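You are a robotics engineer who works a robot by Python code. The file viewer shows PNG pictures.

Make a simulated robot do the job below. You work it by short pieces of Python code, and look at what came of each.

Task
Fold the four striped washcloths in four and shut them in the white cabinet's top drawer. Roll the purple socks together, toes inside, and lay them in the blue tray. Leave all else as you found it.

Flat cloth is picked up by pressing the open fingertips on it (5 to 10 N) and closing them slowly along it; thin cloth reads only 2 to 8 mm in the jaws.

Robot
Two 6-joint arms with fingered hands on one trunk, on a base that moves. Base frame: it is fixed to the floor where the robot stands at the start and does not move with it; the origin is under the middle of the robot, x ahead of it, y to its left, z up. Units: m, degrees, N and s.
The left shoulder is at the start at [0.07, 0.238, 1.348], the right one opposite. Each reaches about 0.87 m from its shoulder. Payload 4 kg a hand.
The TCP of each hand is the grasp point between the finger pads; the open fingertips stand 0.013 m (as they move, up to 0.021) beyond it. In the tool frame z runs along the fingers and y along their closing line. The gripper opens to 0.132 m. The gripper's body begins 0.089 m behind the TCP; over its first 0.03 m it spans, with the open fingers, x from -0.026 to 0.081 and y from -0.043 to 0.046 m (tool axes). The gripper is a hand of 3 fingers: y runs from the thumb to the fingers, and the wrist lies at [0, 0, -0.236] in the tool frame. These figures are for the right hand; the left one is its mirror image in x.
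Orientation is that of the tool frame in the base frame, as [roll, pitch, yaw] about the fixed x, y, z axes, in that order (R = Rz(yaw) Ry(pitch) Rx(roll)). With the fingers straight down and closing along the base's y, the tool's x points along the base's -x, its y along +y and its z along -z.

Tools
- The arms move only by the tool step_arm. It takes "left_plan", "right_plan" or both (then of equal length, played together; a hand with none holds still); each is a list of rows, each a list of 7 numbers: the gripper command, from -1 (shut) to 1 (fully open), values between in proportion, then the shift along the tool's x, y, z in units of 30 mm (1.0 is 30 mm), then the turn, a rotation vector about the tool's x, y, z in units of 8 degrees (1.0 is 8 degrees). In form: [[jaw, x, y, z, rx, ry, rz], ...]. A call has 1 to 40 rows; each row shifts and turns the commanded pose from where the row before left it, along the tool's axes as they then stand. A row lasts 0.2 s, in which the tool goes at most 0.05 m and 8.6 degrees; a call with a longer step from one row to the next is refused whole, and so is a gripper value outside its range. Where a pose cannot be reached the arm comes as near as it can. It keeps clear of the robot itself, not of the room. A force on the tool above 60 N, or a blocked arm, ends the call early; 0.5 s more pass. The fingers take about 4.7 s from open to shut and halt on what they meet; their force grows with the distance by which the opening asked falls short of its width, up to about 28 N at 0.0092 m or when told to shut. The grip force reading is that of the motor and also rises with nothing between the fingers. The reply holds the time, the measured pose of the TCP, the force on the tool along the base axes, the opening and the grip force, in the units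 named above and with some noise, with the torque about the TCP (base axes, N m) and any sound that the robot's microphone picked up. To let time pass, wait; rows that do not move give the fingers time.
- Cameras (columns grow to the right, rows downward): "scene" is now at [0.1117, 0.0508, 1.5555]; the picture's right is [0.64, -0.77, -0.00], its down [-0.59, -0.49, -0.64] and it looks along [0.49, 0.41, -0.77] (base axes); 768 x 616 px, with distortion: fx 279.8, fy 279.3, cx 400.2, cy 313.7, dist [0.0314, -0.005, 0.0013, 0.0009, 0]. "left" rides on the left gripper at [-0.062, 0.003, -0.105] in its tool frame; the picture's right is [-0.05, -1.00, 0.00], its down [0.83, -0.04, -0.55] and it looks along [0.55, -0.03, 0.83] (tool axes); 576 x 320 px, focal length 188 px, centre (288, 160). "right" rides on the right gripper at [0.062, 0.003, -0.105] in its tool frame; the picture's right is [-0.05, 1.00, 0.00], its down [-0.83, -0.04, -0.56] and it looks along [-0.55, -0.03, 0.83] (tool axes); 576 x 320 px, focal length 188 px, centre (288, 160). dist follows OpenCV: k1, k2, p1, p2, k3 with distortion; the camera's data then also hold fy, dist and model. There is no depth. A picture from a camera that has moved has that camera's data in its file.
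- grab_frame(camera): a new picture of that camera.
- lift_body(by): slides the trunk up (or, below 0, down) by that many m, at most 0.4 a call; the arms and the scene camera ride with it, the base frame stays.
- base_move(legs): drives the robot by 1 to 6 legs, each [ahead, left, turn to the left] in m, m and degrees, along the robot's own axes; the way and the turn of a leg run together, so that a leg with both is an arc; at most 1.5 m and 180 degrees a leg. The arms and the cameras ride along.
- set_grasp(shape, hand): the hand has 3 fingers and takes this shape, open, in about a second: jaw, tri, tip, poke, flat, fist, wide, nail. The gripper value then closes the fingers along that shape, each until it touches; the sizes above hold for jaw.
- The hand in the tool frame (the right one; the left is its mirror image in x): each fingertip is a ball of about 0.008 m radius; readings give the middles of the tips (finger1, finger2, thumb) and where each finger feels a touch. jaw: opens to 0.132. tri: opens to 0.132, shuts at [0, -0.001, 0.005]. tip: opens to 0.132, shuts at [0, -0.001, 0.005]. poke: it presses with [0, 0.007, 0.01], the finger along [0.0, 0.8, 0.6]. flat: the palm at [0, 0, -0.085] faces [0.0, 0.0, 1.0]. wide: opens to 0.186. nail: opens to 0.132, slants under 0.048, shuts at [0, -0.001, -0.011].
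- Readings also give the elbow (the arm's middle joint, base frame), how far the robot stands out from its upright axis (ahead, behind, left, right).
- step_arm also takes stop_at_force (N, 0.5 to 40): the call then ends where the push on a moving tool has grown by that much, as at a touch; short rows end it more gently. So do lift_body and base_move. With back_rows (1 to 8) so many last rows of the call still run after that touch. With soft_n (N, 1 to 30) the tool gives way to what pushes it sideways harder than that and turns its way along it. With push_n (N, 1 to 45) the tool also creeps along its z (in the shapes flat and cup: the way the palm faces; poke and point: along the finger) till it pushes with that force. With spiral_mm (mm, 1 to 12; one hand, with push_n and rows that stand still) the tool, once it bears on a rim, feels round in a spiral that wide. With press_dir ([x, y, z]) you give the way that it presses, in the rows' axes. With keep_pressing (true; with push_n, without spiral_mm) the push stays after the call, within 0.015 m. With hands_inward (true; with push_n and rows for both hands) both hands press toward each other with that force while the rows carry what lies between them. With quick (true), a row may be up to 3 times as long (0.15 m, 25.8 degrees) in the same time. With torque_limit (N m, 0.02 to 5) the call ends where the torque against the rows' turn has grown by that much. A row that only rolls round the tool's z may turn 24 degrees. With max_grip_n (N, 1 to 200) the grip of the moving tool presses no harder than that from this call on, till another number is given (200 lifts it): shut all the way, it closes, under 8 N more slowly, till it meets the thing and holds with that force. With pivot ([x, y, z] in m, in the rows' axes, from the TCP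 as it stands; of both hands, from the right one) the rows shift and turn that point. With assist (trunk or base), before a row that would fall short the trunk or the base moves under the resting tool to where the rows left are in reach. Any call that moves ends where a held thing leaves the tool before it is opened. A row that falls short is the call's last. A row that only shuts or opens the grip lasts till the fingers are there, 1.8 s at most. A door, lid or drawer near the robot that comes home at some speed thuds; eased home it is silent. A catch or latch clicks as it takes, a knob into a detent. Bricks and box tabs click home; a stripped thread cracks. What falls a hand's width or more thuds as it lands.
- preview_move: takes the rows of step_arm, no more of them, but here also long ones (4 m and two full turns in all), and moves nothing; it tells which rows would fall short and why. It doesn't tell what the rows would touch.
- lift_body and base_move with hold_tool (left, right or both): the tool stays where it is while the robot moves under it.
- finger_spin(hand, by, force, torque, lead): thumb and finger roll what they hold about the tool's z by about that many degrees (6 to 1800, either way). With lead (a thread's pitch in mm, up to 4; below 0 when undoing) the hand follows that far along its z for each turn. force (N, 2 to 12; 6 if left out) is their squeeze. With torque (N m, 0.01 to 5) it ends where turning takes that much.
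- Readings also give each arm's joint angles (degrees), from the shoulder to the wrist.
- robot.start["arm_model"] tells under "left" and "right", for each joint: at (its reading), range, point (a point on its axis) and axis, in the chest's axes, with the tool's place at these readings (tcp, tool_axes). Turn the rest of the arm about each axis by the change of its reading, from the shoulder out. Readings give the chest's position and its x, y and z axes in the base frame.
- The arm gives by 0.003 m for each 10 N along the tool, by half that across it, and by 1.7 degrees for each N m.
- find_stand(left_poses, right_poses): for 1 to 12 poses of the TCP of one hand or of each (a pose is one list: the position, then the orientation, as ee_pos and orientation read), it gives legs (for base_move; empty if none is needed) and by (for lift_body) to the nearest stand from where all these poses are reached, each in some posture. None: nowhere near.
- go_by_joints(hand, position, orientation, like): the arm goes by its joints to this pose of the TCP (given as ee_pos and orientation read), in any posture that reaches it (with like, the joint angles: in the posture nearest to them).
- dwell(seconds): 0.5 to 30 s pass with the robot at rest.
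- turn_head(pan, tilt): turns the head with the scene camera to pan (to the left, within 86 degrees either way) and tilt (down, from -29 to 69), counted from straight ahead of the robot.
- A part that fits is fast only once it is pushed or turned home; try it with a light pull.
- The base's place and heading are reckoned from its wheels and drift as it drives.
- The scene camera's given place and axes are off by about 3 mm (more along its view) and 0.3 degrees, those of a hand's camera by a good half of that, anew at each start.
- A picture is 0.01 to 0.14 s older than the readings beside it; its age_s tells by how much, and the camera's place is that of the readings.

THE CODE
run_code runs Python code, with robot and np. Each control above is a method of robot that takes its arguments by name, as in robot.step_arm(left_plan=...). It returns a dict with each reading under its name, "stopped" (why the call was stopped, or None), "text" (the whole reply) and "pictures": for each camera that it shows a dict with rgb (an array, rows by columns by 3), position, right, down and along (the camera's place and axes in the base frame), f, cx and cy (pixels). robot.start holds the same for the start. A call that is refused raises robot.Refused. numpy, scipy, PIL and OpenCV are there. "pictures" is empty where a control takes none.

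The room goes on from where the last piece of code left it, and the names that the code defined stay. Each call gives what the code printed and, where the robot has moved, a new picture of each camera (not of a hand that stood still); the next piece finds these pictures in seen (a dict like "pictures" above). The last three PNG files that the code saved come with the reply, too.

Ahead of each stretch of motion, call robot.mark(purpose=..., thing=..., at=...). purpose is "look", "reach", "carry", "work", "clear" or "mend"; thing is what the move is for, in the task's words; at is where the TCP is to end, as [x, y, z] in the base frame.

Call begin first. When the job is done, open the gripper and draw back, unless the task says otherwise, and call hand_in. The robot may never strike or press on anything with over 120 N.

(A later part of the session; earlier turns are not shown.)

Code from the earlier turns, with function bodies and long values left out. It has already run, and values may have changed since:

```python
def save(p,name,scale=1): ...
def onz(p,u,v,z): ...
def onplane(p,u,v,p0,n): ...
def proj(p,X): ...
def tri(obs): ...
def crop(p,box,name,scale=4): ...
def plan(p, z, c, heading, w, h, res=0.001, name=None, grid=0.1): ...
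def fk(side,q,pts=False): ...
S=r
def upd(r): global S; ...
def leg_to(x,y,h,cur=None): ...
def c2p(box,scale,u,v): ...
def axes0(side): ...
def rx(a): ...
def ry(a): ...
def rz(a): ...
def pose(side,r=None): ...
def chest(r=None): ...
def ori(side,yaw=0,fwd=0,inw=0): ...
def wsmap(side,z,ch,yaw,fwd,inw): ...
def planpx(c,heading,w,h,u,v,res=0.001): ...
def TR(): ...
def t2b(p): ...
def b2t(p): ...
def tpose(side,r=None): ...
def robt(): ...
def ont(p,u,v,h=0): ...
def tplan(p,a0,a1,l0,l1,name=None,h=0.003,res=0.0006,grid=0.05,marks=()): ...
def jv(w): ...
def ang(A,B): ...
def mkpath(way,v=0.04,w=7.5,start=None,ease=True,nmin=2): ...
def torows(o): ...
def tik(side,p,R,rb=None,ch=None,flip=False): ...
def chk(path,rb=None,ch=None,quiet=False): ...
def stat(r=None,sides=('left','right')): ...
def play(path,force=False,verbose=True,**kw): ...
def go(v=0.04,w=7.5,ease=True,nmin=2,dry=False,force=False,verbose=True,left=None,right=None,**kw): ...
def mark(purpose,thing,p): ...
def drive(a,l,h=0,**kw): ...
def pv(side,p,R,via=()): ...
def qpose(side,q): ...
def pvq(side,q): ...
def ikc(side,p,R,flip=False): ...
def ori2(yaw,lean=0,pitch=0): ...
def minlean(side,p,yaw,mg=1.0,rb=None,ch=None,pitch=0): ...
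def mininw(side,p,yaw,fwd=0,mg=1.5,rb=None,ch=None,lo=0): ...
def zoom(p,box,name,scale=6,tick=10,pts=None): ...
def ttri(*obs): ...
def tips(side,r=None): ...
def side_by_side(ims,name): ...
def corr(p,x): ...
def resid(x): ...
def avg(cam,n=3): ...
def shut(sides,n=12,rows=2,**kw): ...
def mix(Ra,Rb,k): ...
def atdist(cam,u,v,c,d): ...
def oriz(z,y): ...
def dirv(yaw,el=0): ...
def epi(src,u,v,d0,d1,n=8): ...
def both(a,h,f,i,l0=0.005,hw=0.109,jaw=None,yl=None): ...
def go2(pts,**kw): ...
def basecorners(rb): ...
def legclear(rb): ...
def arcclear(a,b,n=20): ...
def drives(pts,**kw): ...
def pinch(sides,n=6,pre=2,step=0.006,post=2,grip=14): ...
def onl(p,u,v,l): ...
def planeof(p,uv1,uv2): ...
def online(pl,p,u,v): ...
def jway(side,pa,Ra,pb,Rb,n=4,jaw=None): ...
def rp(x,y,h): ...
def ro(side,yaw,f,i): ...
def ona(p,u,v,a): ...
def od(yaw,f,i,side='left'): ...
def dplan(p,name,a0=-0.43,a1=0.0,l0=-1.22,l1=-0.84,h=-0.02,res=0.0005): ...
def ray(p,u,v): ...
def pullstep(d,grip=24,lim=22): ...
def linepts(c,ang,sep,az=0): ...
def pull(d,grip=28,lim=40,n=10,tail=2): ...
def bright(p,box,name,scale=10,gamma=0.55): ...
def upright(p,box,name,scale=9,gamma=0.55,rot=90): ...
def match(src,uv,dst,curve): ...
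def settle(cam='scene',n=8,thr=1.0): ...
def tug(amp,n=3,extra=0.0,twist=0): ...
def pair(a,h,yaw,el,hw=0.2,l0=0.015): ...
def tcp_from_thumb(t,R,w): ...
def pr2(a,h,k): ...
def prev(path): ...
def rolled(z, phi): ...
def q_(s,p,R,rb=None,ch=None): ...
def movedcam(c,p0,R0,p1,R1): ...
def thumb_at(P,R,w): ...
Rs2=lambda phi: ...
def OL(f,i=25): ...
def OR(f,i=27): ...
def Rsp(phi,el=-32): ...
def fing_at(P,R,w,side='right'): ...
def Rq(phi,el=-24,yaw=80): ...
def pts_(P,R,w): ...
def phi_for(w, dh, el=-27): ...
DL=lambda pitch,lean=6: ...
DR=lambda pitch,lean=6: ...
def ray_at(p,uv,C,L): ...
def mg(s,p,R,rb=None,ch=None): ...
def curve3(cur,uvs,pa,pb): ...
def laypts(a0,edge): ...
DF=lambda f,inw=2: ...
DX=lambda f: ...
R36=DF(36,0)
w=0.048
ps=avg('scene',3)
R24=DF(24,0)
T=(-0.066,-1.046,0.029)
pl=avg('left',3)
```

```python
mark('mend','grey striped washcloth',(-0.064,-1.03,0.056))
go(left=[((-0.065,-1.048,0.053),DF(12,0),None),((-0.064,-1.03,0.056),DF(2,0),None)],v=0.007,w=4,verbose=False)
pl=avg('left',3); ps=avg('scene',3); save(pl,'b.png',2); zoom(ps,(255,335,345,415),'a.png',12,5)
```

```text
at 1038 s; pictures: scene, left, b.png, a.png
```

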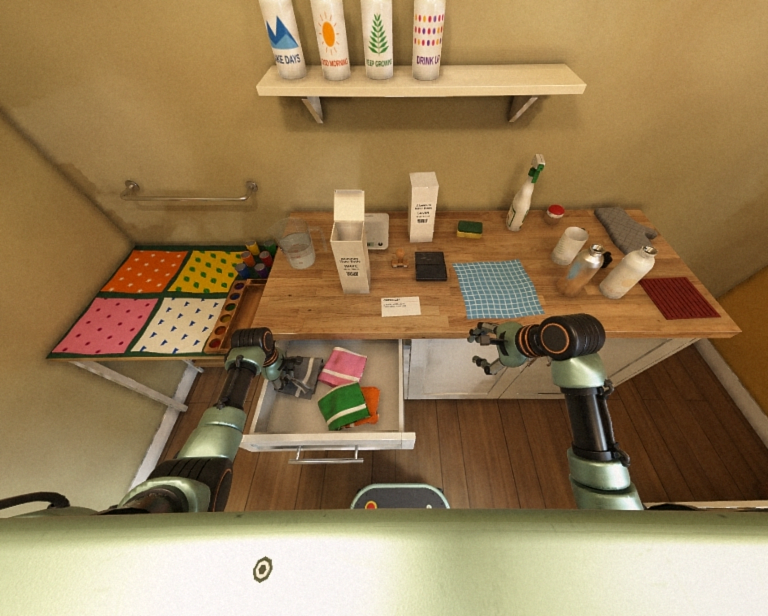

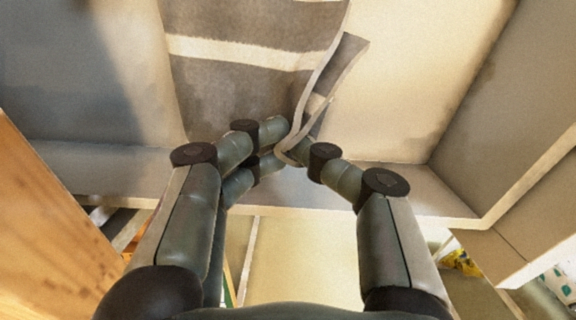

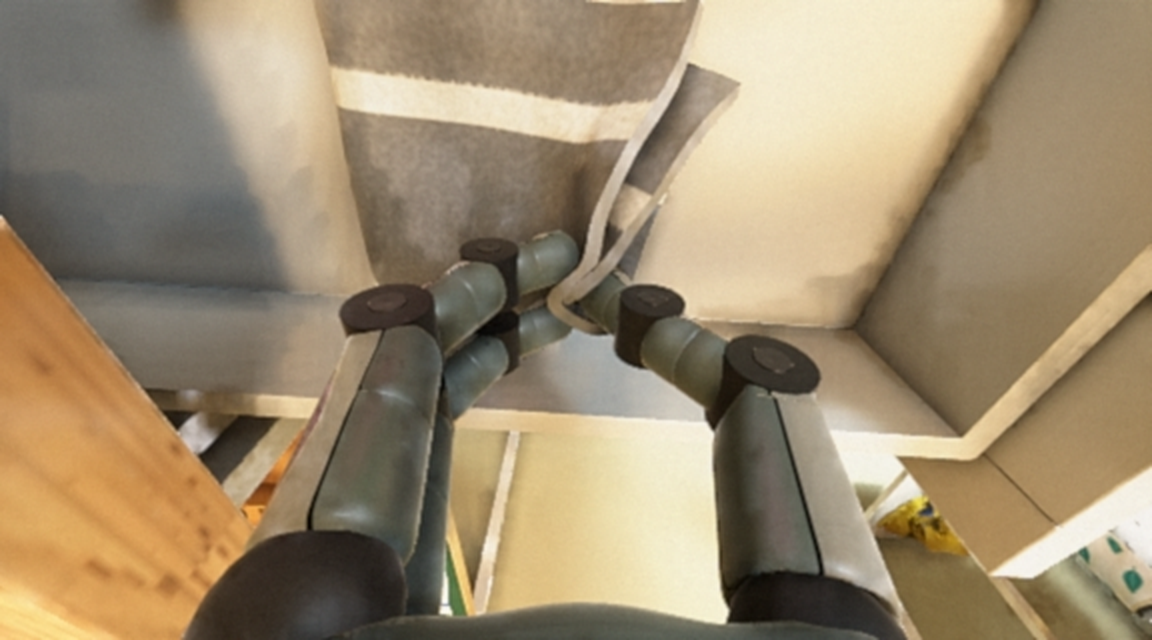

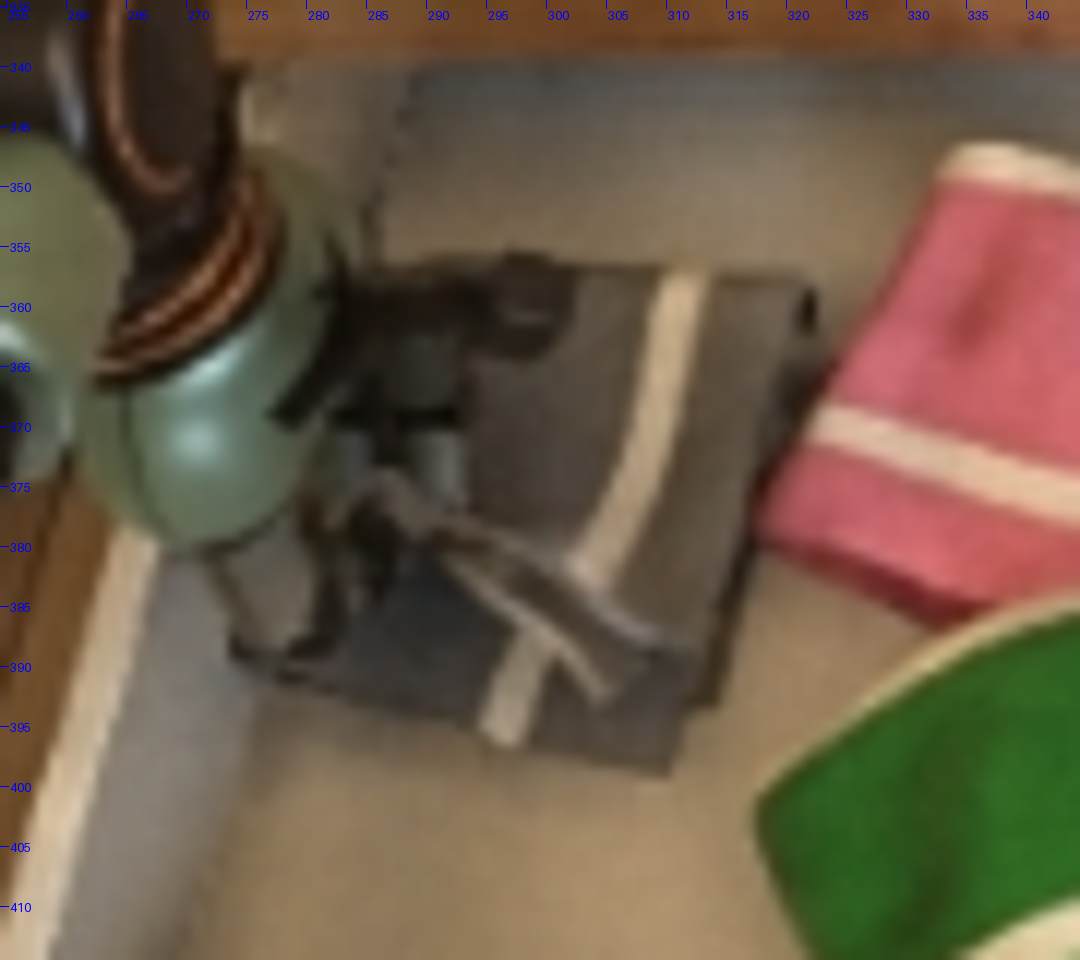

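```python
mark('mend','grey striped washcloth',(-0.062,-1.012,0.04))
go(left=[((-0.062,-1.012,0.042),DF(0,0),None)],v=0.008,verbose=False)
mark('clear','grey striped washcloth',(-0.07,-0.95,0.15))
go(left=[((-0.062,-1.010,0.042),DF(0,0),0.02),((-0.058,-0.972,0.040),DF(0,0),0.022),((-0.068,-0.955,0.15),DF(14,0),0.03)],v=[0.01,0.012,0.025],verbose=False)
pl=avg('left',4); ps=avg('scene',4); zoom(pl,(200,0,400,160),'b.png',6); zoom(ps,(255,335,345,415),'a.png',12,5)
```

```text
at 1043 s; pictures: scene, left, b.png, a.png
```

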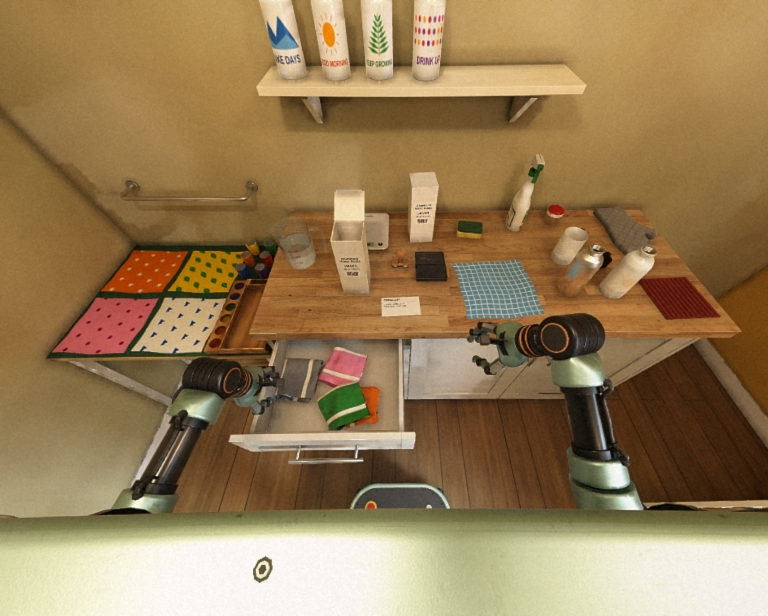

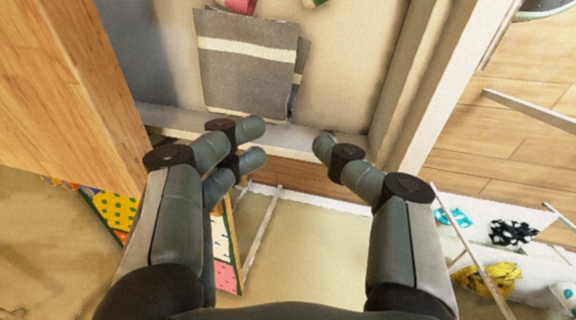

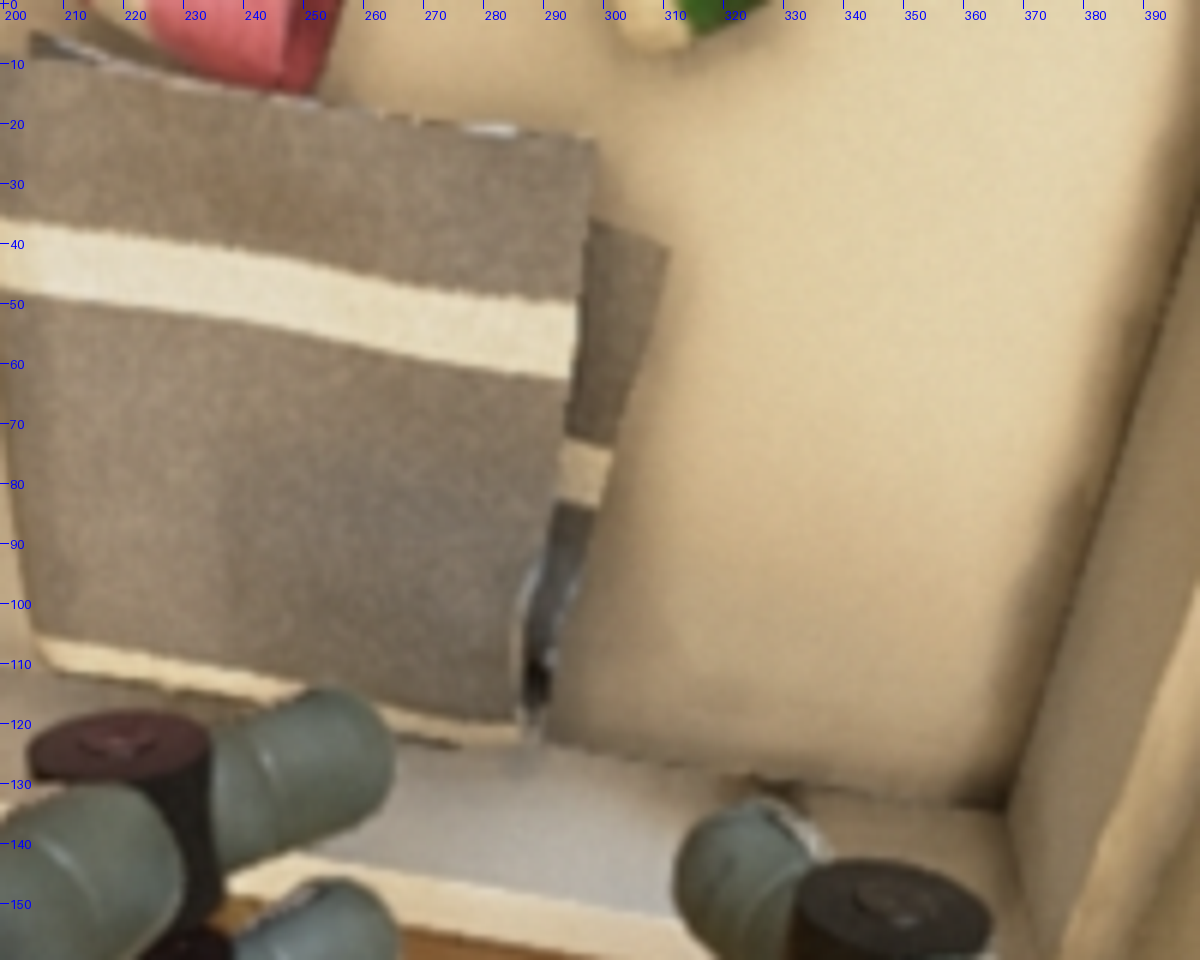

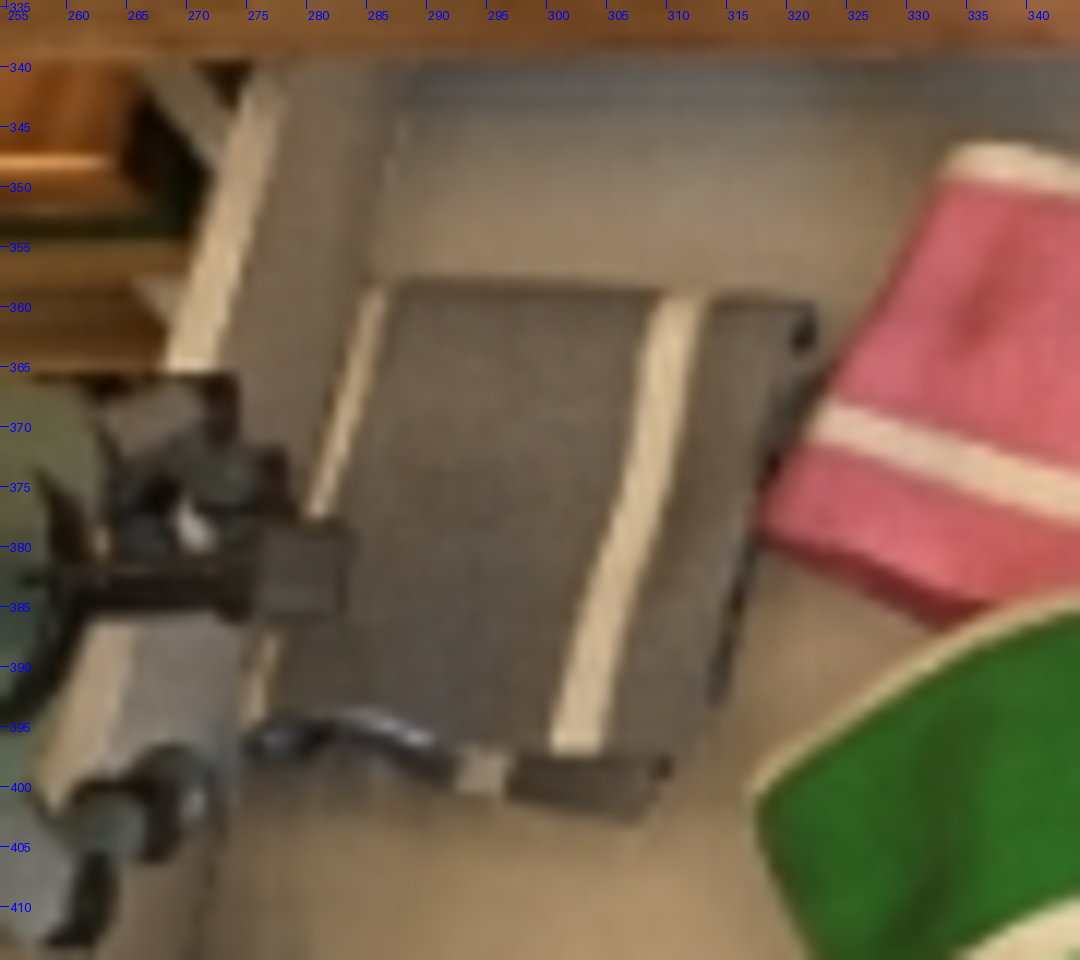

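```python
dplan(ps,'a.png',a0=-0.45,a1=0.05,l0=-1.22,l1=-0.76,h=-0.0,res=0.0005)
print(ont(ps,289,461.5,0.02).round(3),ont(ps,362,459.5,0.02).round(3), 'counter edge',ont(ps,330,333,0.13).round(3))
def ftip(P,R): return np.array(P)-R@np.array([0,0.008,0.005])
for l,f in [(-0.775,20),(-0.775,30),(-0.775,45),(-0.95,42),(-1.12,52)]:
    print(l,f,q_('left',ftip((-0.195,l,0.02),DF(f,6)),DF(f,6)))
```

```text
[-0.111 -0.802  0.02 ] [-0.308 -0.803  0.02 ] counter edge [-0.198 -1.139  0.13 ]
-0.775 20 [-44   0   0 104   9 -40  -6] m10
-0.775 30 [-47   0   0 100  14 -24 -12] m10
-0.775 45 [ -48    0    0   89  122   -6 -121] m9
-0.95 42 [-24   0   0  85  17 -19 -15] m10
-1.12 52 [  4   1   0  53  52  -7 -51] m10
at 1043 s; pictures: a.png
```

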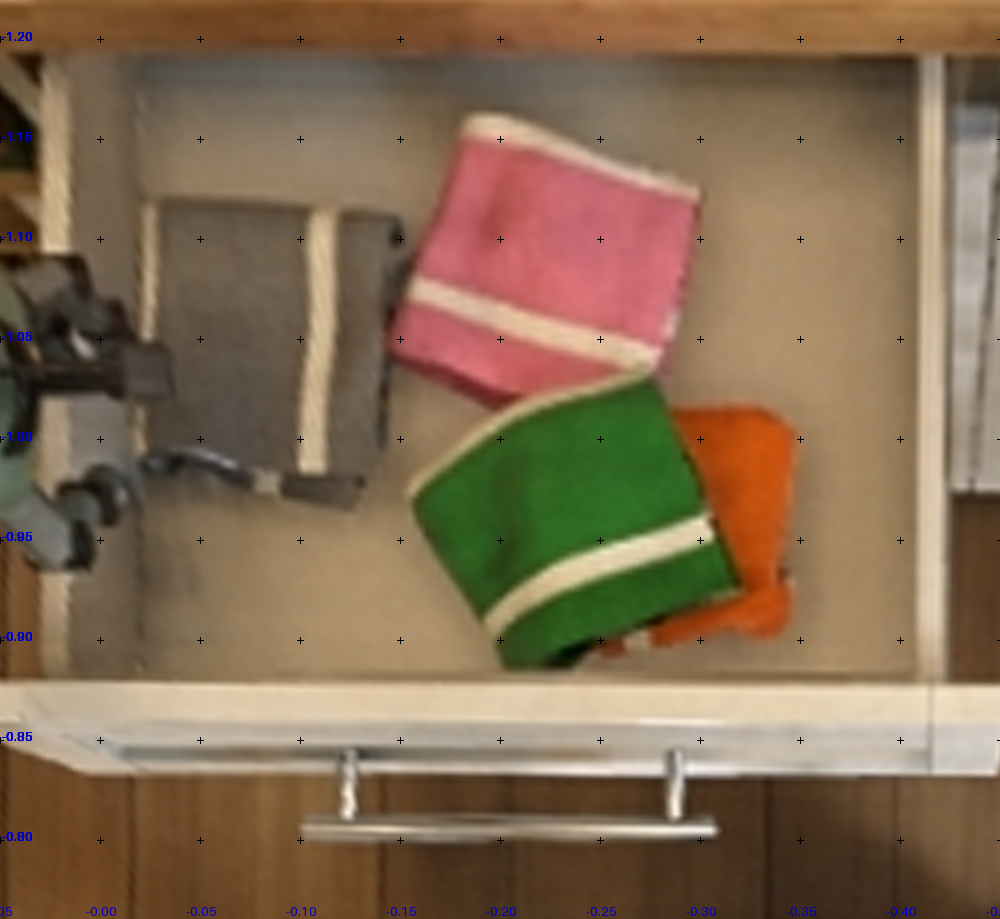

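```python
AB=-0.19
RP0=DF(22,2)
mark('reach',"white cabinet's top drawer",ftip((AB,-0.775,0.02),RP0))
go(left=[((-0.14,-0.81,0.145),DF(18,2),0.012),((-0.18,-0.762,0.09),RP0,0.0),(ftip((AB,-0.772,0.02),RP0),RP0,0.0)],v=[0.035,0.025,0.016],max_grip_n=8)
pl=avg('left',3); save(pl,'b.png',2)
```

```text
left rows 15 min margin 7.1 at row 14 [-46.  -2.   0. 105.   1. -37.  -2.] end q [-45.  -2.   0. 104.   1. -36.  -2.] max joint step 7 min elbow h 0.39
left err mm [-0.3  0.3 -0.4] deg 0.5
left p [-0.19  -0.762  0.021] F [-0.2  0.2  1. ] w 0.0 grip 2.7 tip h [0.011 0.01  0.008]
t 1046.2 chest 1.455 stopped None ["left joints allow a turn about the tool's z of: [170.0, -170.0]", 'stops so far: 1']
at 1046 s; pictures: scene, left, b.png
```

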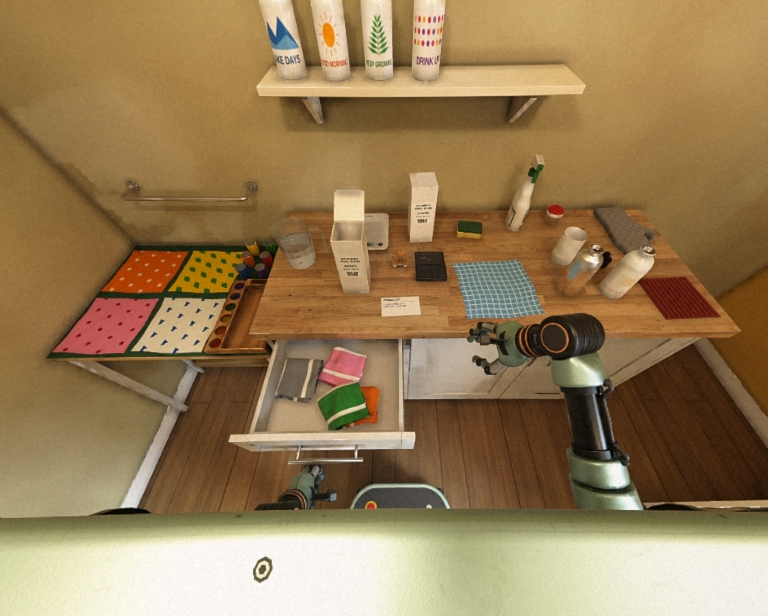

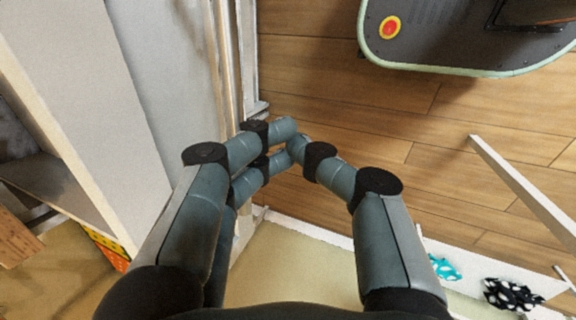

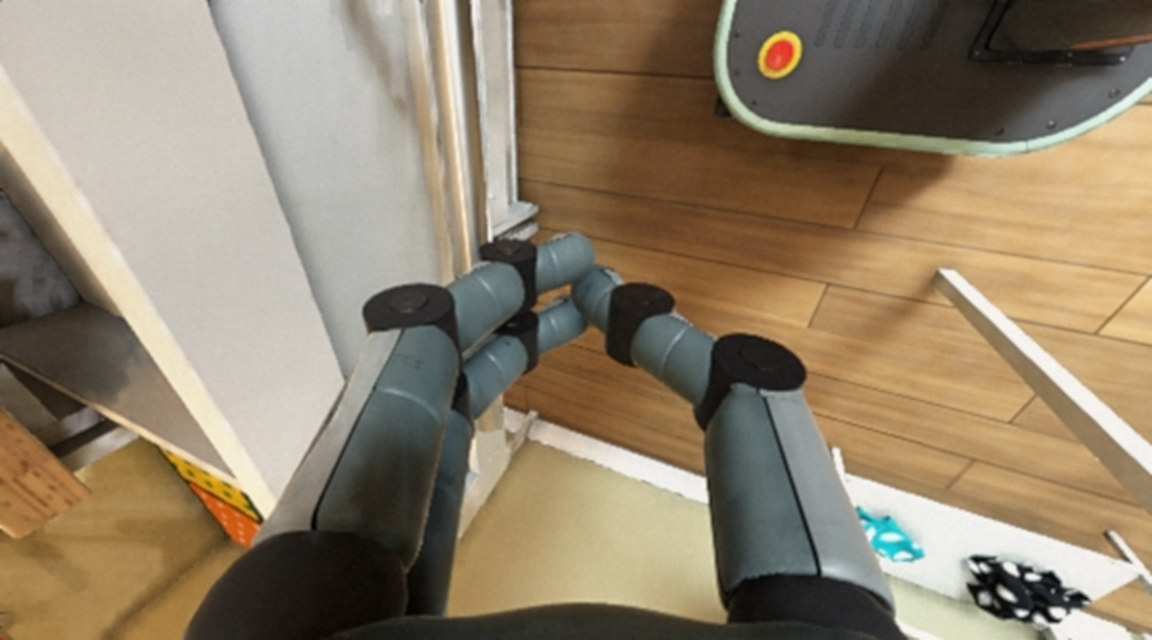

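```python
mark('work',"white cabinet's top drawer",ftip((AB,-1.122,0.014),DF(47,2)))
go(left=[(ftip((AB,-0.80,0.014),DF(29,2)),DF(29,2),0.0),(ftip((AB,-0.93,0.014),DF(38,2)),DF(38,2),0.0),(ftip((AB,-1.09,0.014),DF(47,2)),DF(47,2),0.0)],v=[0.007,0.02,0.02],w=4)
go(left=[(ftip((AB,-1.135,0.014),DF(47,2)),DF(47,2),0.0)],v=0.004,ease=False,stop_at_force=8)
print(S['text'][-400:])
pl=avg('left',3); save(pl,'b.png',2)
```

```text
left rows 21 min margin 6.8 at row 1 [-45.  -3.   0. 103.   1. -35.  -2.] end q [ -1.  -1.   0.  61.   4. -13.  -4.] max joint step 4 min elbow h 0.36
left err mm [-0.6  0.4  0.6] deg 0.3
left p [-0.19  -1.08   0.012] F [-0.8  3.4  0.1] w 0.0 grip 2.5 tip h [ 0.003  0.002 -0.004]
t 1050.8 chest 1.455 stopped None ["left joints allow a turn about the tool's z of: [170.0, -180.0]", 'stops so far: 1']
left rows 12 min margin 8.6 at row 1 [ -1.  -1.   0.  61.   5. -13.  -5.] end q [  8.  -1.   0.  50.   5. -11.  -4.] max joint step 1 min elbow h 0.36
left err mm [ 0.4  2.6 -0.1] deg 0.2
left p [-0.189 -1.123  0.011] F [-0.3  8.1  3.9] w 0.0 grip 3.2 tip h [ 0.002  0.001 -0.005]
t 1053.8 chest 1.455 stopped None ['left_touch: [[-0.0088, 0.0071, 0.0054], [0.0101, 0.0082, 0.0042], -]', "left joints allow a turn about the tool's z of: [170.0, -180.0]", 'heard: click', 'stops so far: 1']
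[0.129, 0.017, 1.141]
left joints allow a turn about the tool's z of: [170.0, -180.0]
trunk travel left (down, up): [-0.901, 0.039]
robot x, y, heading: [0.0331, 0.3156, 4.5]
stands out: [0.58, 0.26, 0.29, 0.36]
chest position: [0.0349, 0.3151, 1.4552]
chest axes: [[0.9965, 0.0839, -0.0003], [-0.0839, 0.9965, 0.0004], [0.0003, -0.0004, 1.0]]
head pan, tilt: [0.0, 55.0]
heard: click
stops so far: 1
at 1054 s; pictures: scene, left, b.png
```

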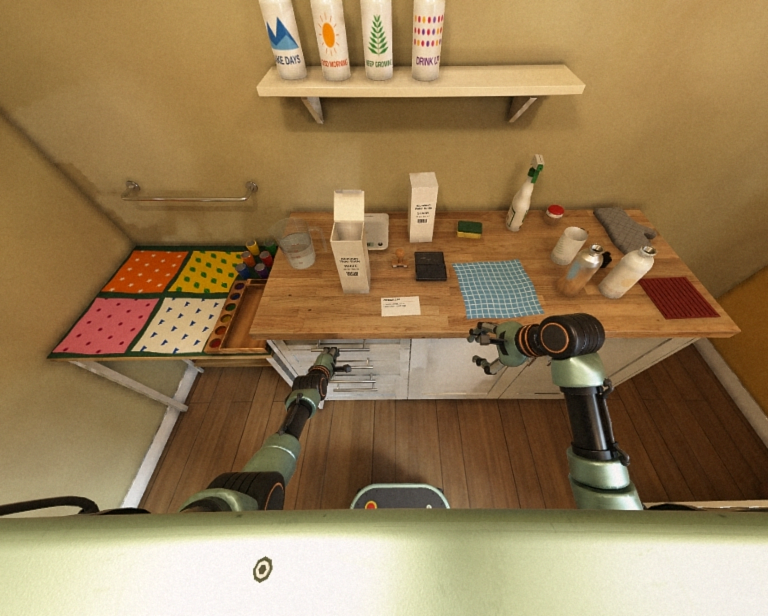

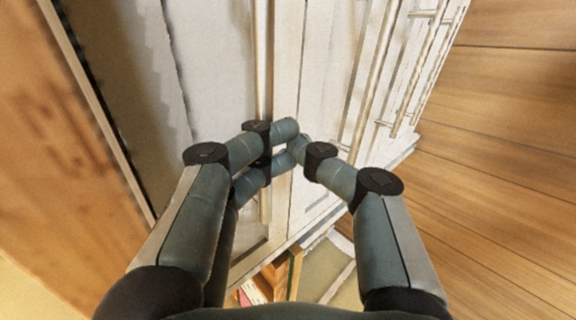

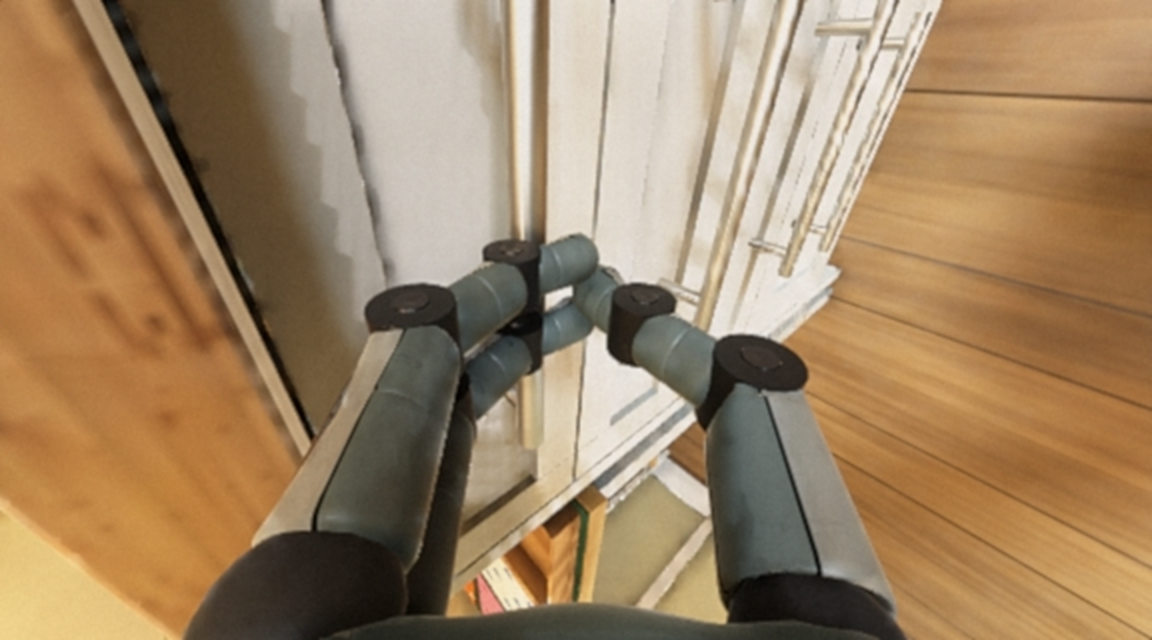

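```python
mark('clear',"white cabinet's top drawer",(-0.19,-0.98,0.19))
go(left=[((-0.19,-1.07,0.035),DF(44,2),0.008),((-0.19,-0.985,0.19),DF(24,8),0.03)],v=[0.02,0.035],verbose=False)
ps=avg('scene',3); zoom(ps,(240,320,440,420),'a.png',6)
def RW(psi,th,fr=True):
    "rolling toward yaw psi; th>0: wrist leans to the rear (toe side). fr: fingers at the rear"
    return ori2(psi-180,0,-th) if fr else ori2(psi,0,th)
import itertools
res=[]
for side in ['right','left']:
  for fr in [True,False]:
    for a,l,hd,ch in itertools.product([-0.28,-0.34],np.arange(-0.55,0.5,0.05),[-45,-30,-15,0,15,30],[1.28,1.33,1.38]):
        rb=(a,l,hd)
        if legclear(np.array(rb))<0.025: continue
        m=99
        for psi in [137,105]:
            d=dirv(psi,0)
            for p,th in [(np.array([0.2,-0.15,0.02]),40),(np.array([0.2,-0.15,0.06])+0.02*d,0),(np.array([0.2,-0.15,0.04])+0.07*d,-45)]:
                m=min(m,mg(side,p,RW(psi,th,fr),rb,ch))
                if m<-5: break
            if m<-5: break
        res.append((m,side,fr,a,round(l,2),hd,ch))
res.sort(key=lambda t:-t[0])
for k in [('right',True),('right',False),('left',True),('left',False)]:
    print([r for r in res if (r[1],r[2])==k][:5])
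```

```text
[(15, 'right', True, -0.28, np.float64(0.15), 30, 1.38), (12, 'right', True, -0.34, np.float64(0.1), 30, 1.33), (7, 'right', True, -0.28, np.float64(0.1), 30, 1.33), (7, 'right', True, -0.28, np.float64(0.1), 30, 1.38), (7, 'right', True, -0.28, np.float64(0.2), 15, 1.33)]
[(15, 'right', False, -0.28, np.float64(0.15), 30, 1.38), (12, 'right', False, -0.34, np.float64(0.1), 30, 1.33), (7, 'right', False, -0.28, np.float64(0.1), 30, 1.33), (7, 'right', False, -0.28, np.float64(0.1), 30, 1.38), (7, 'right', False, -0.28, np.float64(0.2), 15, 1.33)]
[(14, 'left', True, -0.28, np.float64(-0.5), -15, 1.38), (8, 'left', True, -0.34, np.float64(-0.45), -15, 1.33), (7, 'left', True, -0.28, np.float64(-0.5), 0, 1.33), (7, 'left', True, -0.34, np.float64(-0.5), -15, 1.33), (7, 'left', True, -0.34, np.float64(-0.2), -45, 1.38)]
[(14, 'left', False, -0.28, np.float64(-0.5), -15, 1.38), (8, 'left', False, -0.34, np.float64(-0.45), -15, 1.33), (7, 'left', False, -0.28, np.float64(-0.5), 0, 1.33), (7, 'left', False, -0.34, np.float64(-0.5), -15, 1.33), (6, 'left', False, -0.28, np.float64(-0.55), 0, 1.33)]
at 1056 s; pictures: scene, left, a.png
```

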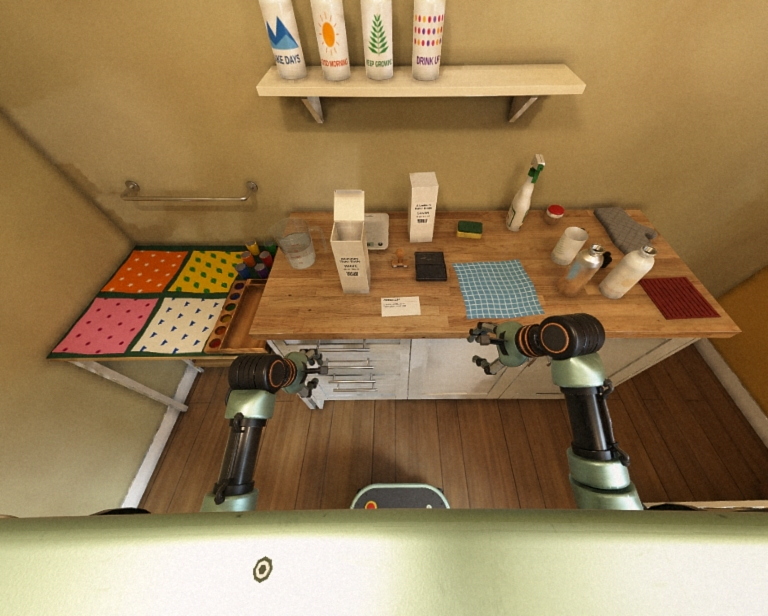

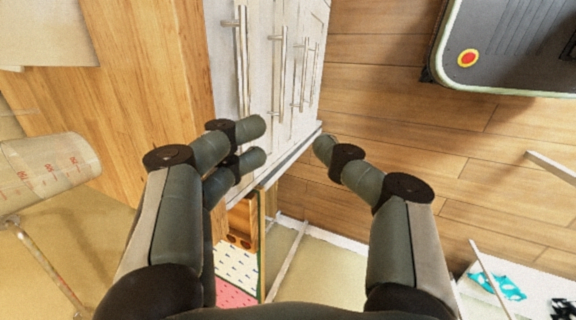

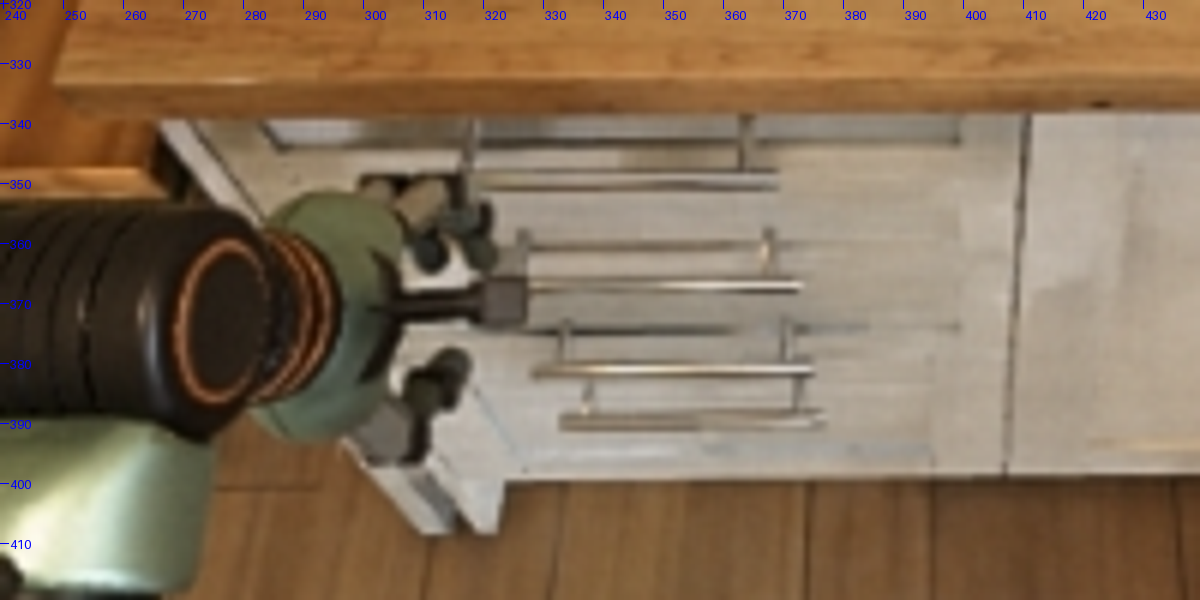

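```python
res=[]
for a,l,hd,ch in itertools.product([-0.20,-0.24,-0.28,-0.32],[0.0,0.05,0.1,0.15,0.2],[20,30,40,50],[1.28,1.32,1.36,1.40]):
    rb=(a,l,hd)
    if legclear(np.array(rb))<0.03: continue
    m=99
    for psi,P in [(137,(0.175,-0.125)),(130,(0.2,-0.14)),(95,(0.15,-0.07))]:
        d=dirv(psi,0); P=np.array([*P,0])
        for p,th in [(P+[0,0,0.015],45),(P+[0,0,0.07],0),(P+[0,0,0.04]+0.06*d,-55),(P+[0,0,0.12]+0.08*d,-30)]:
            m=min(m,mg('right',p,RW(psi,th,True),rb,ch))
            if m<-5: break
        if m<-5: break
    res.append((m,rb,ch,round(legclear(np.array(rb)),3)))
res.sort(key=lambda t:-t[0]); print(res[:10])
m,rb,ch,_=res[0]
for fr in [True,False]:
    print([q_('right',(0.18,-0.13,0.03),RW(130,th,fr),rb,ch) for th in [45,0,-55]])
```

```text
[(0, (-0.28, 0.1, 40), 1.4, np.float64(0.086)), (0, (-0.32, 0.05, 40), 1.4, np.float64(0.149)), (-1, (-0.24, 0.1, 40), 1.4, np.float64(0.055)), (-1, (-0.28, 0.15, 30), 1.36, np.float64(0.066)), (-2, (-0.24, 0.15, 30), 1.4, np.float64(0.032)), (-2, (-0.28, 0.05, 40), 1.4, np.float64(0.118)), (-2, (-0.32, 0.1, 30), 1.36, np.float64(0.126)), (-3, (-0.32, 0.0, 40), 1.4, np.float64(0.181)), (-4, (-0.28, 0.0, 50), 1.4, np.float64(0.147)), (-4, (-0.28, 0.1, 30), 1.4, np.float64(0.091))]
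['[-17  48   0  51 101 -83  38] m31', '[-44  55   0 102  47 -54 102] m22', '[-30   7   0  94 -51 -76 112] m16']
['[ -17   48    0   51  101  -83 -142] m30', '[-44  55   0 102  47 -54 -78] m22', '[-30   7   0  94 -51 -76 -68] m16']
at 1056 s; pictures: none, as the robot has not moved
```

```python
for rb,ch in [((-0.28,0.12,38),1.39),((-0.28,0.15,32),1.37),((-0.28,0.17,36),1.37),((-0.26,0.13,40),1.39)]:
    print(rb,ch,round(legclear(np.array(rb)),3))
    for psi,P in [(137,(0.175,-0.125)),(130,(0.2,-0.14)),(110,(0.19,-0.13)),(95,(0.15,-0.07)),(95,(0.18,-0.13))]:
        d=dirv(psi,0); P=np.array([*P,0])
        print('   ',psi,P[:2],[mg('right',p,RW(psi,th,True),rb,ch) for p,th in [(P+[0,0,0.015],45),(P+[0,0,0.015],30),(P+[0,0,0.07],0),(P+[0,0,0.04]+0.06*d,-55),(P+[0,0,0.12]+0.08*d,-30)]])
```

```text
(-0.28, 0.12, 38) 1.39 0.076
    137 [ 0.175 -0.125] [25, 39, 5, 6, 11]
    130 [ 0.2  -0.14] [13, 41, -99, 11, 15]
    110 [ 0.19 -0.13] [31, 29, 7, 10, 7]
    95 [ 0.15 -0.07] [25, 20, 21, 4, -1]
    95 [ 0.18 -0.13] [30, 20, 2, 10, 0]
(-0.28, 0.15, 32) 1.37 0.065
    137 [ 0.175 -0.125] [20, 38, -99, 7, 9]
    130 [ 0.2  -0.14] [12, 38, -99, 11, 13]
    110 [ 0.19 -0.13] [31, 35, 12, 9, 6]
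    95 [ 0.15 -0.07] [29, 23, 25, 2, -1]
    95 [ 0.18 -0.13] [35, 25, -99, 11, -2]
(-0.28, 0.17, 36) 1.37 0.048
    137 [ 0.175 -0.125] [22, 36, -99, 13, 8]
    130 [ 0.2  -0.14] [4, 40, -99, 18, 11]
    110 [ 0.19 -0.13] [26, 26, -99, 16, 8]
    95 [ 0.15 -0.07] [21, 13, -99, 8, -4]
    95 [ 0.18 -0.13] [29, 15, -99, 9, 1]
(-0.26, 0.13, 40) 1.39 0.051
    137 [ 0.175 -0.125] [30, 29, -99, 6, 9]
    130 [ 0.2  -0.14] [20, 32, -99, 11, 12]
    110 [ 0.19 -0.13] [34, 20, -99, 11, 8]
    95 [ 0.15 -0.07] [19, 12, 10, 5, -1]
    95 [ 0.18 -0.13] [23, 12, -99, 9, 1]
at 1056 s; pictures: none, as the robot has not moved
```

```python
res=[]
cases=[(137,(0.175,-0.125)),(128,(0.19,-0.135)),(100,(0.16,-0.09))]
def cyc(psi,P):
    d=dirv(psi,0); P=np.array([*P,0])
    return [(P+[0,0,0.07]+0.01*d,5),(P+[0,0,0.04]+0.055*d,-50),(P+[0,0,0.015],40),(P+[0,0,0.06],22),(P+[0,0,0.11]+0.07*d,-25),(P+[0,0,0.11]+0.02*d,10)]
for a,l,hd,ch in itertools.product([-0.27,-0.30,-0.33,-0.36],[0.04,0.08,0.12,0.16,0.2,0.24],[10,16,22,28,34,40],[1.28,1.32,1.36,1.40]):
    rb=(a,l,hd)
    if legclear(np.array(rb))<0.03: continue
    m=99
    for psi,P in cases:
        for p,th in cyc(psi,P):
            m=min(m,mg('right',p,RW(psi,th,True),rb,ch))
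            if m<0: break
        if m<0: break
    res.append((m,rb,ch,round(legclear(np.array(rb)),3)))
res.sort(key=lambda t:-t[0]); print(res[:10])
m,rb,ch,_=res[0]
for psi,P in cases: print([q_('right',p,RW(psi,th,True),rb,ch) for p,th in cyc(psi,P)])
```

```text
[(4, (-0.3, 0.2, 22), 1.36, np.float64(0.069)), (4, (-0.33, 0.04, 40), 1.4, np.float64(0.163)), (4, (-0.33, 0.08, 34), 1.4, np.float64(0.143)), (4, (-0.36, 0.04, 40), 1.4, np.float64(0.186)), (3, (-0.27, 0.16, 28), 1.4, np.float64(0.054)), (2, (-0.3, 0.08, 34), 1.4, np.float64(0.118)), (2, (-0.33, 0.12, 28), 1.36, np.float64(0.126)), (1, (-0.3, 0.04, 40), 1.4, np.float64(0.14)), (1, (-0.3, 0.12, 28), 1.4, np.float64(0.099)), (1, (-0.33, 0.04, 34), 1.4, np.float64(0.165))]
['[-24  59   0 101  61 -73  73] m42', '[-33   6   0 109 -47 -63  87] m15', '[ 18  39   0  34  61 -99  27] m14', '[-10  52   0  80  72 -87  53] m28', '[-34  37   0 129   5 -88  88] m15', '[-29  72   0 104  76 -68  76] m37']
['[-21  59   0  97  62 -73  79] m42', '[-25   6   0 104 -46 -72  89] m15', '[ 22  40   0  25  63 -96  28] m5', '[ -9  53   0  76  75 -84  58] m31', '[-26  34   0 125   5 -94  91] m19', '[-27  71   0 101  77 -69  81] m39']
['[-25  55   0 107  55 -73 115] m37', '[ -7  -5   0  90 -53 -94 103] m5', '[-14  47   0  66  97 -73  65] m42', '[-28  61   0  94  84 -60  94] m38', '[ -10   10    0  116  -16 -111   98] m4', '[-32  72   0 111  71 -61 120] m33']
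at 1056 s; pictures: none, as the robot has not moved
```

```python
cur=tuple(robt()); P1=(-0.45,-0.30,-50); P2=(-0.38,-0.02,-5); P3=(-0.30,0.19,23)
print(arcclear(cur,P1),arcclear(P1,P2),arcclear(P2,P3))
mark('reach','purple socks',(0.17,-0.12,0.19))
r=drives([P1,P2,P3])
r=upd(robot.lift_body(by=-0.09)); stat(r,('left','right'))
upd(robot.turn_head(pan=-42,tilt=58))
ps=avg('scene',5)
tplan(ps,-0.08,0.32,-0.28,0.30,'a.png',0.005)
```

```text
0.165 0.123 0.072
robot at [-0.31   0.188 23.2  ] None
left p [-0.003  0.559  0.101] F [0.  0.3 0.5] w 0.0291 grip 0.1 tip h [0.1   0.097 0.08 ]
right p [0.171 0.195 0.196] F [-0.8  0.4  0.1] w 0.0277 grip 0.1 tip h [0.196 0.188 0.175]
t 1064.2 chest 1.365 stopped None ['stops so far: 1']
at 1066 s; pictures: scene, right, left, a.png
```

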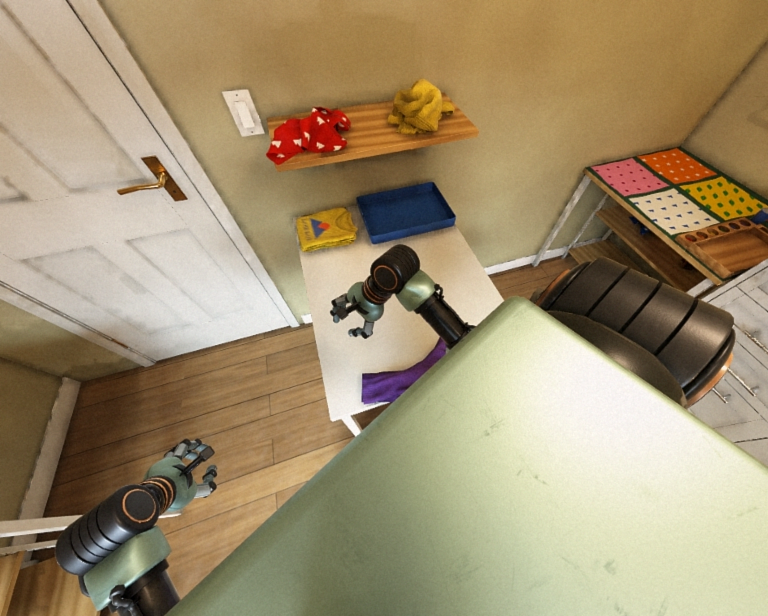

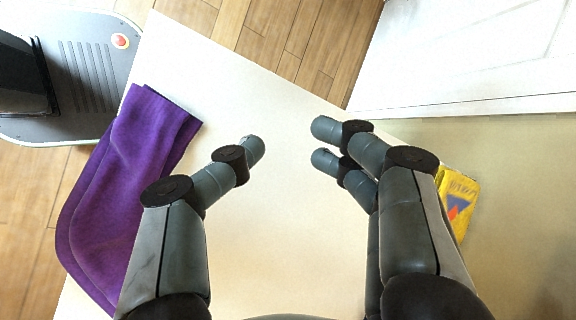

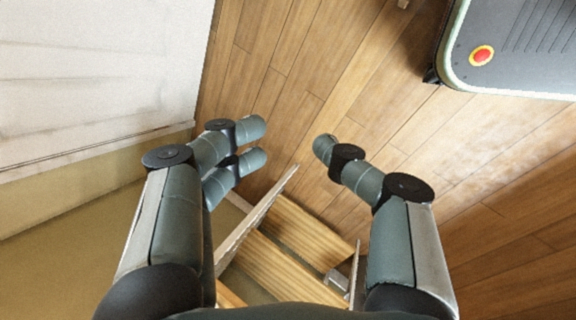

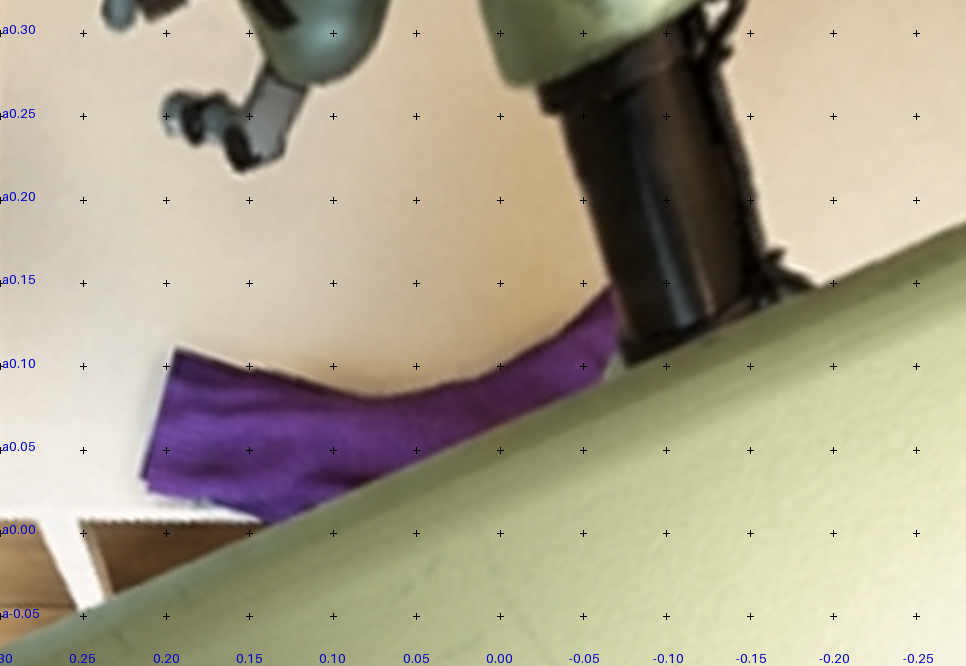

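```python
R0=RW(137,12)
mark('reach','purple socks',(0.16,-0.11,0.11))
go(right=[((0.16,-0.11,0.11),R0,0.06)],v=0.035)
pr=avg('right',4); ps=avg('scene',4)
save(pr,'b.png',2); tplan(ps,-0.08,0.32,-0.28,0.30,'a.png',0.005); tplan(pr,-0.05,0.30,-0.26,0.10,'c.png',0.008,res=0.0004)
```

```text
right rows 13 min margin 19.5 at row 2 [ -7.  18.   0. 125.  36. -92.  18.] end q [-25.  67.   0. 101.  75. -73.  73.] max joint step 8 min elbow h 0.27
right err mm [-0.6  0.2 -0.8] deg 0.2
right p [ 0.159 -0.11   0.109] F [-0.9  0.9  0.6] w 0.0588 grip 0.1 tip h [0.088 0.088 0.104]
t 1069.2 chest 1.365 stopped None ["right joints allow a turn about the tool's z of: [90.0, -240.0]", 'stops so far: 1']
at 1069 s; pictures: scene, right, b.png, a.png, c.png
```

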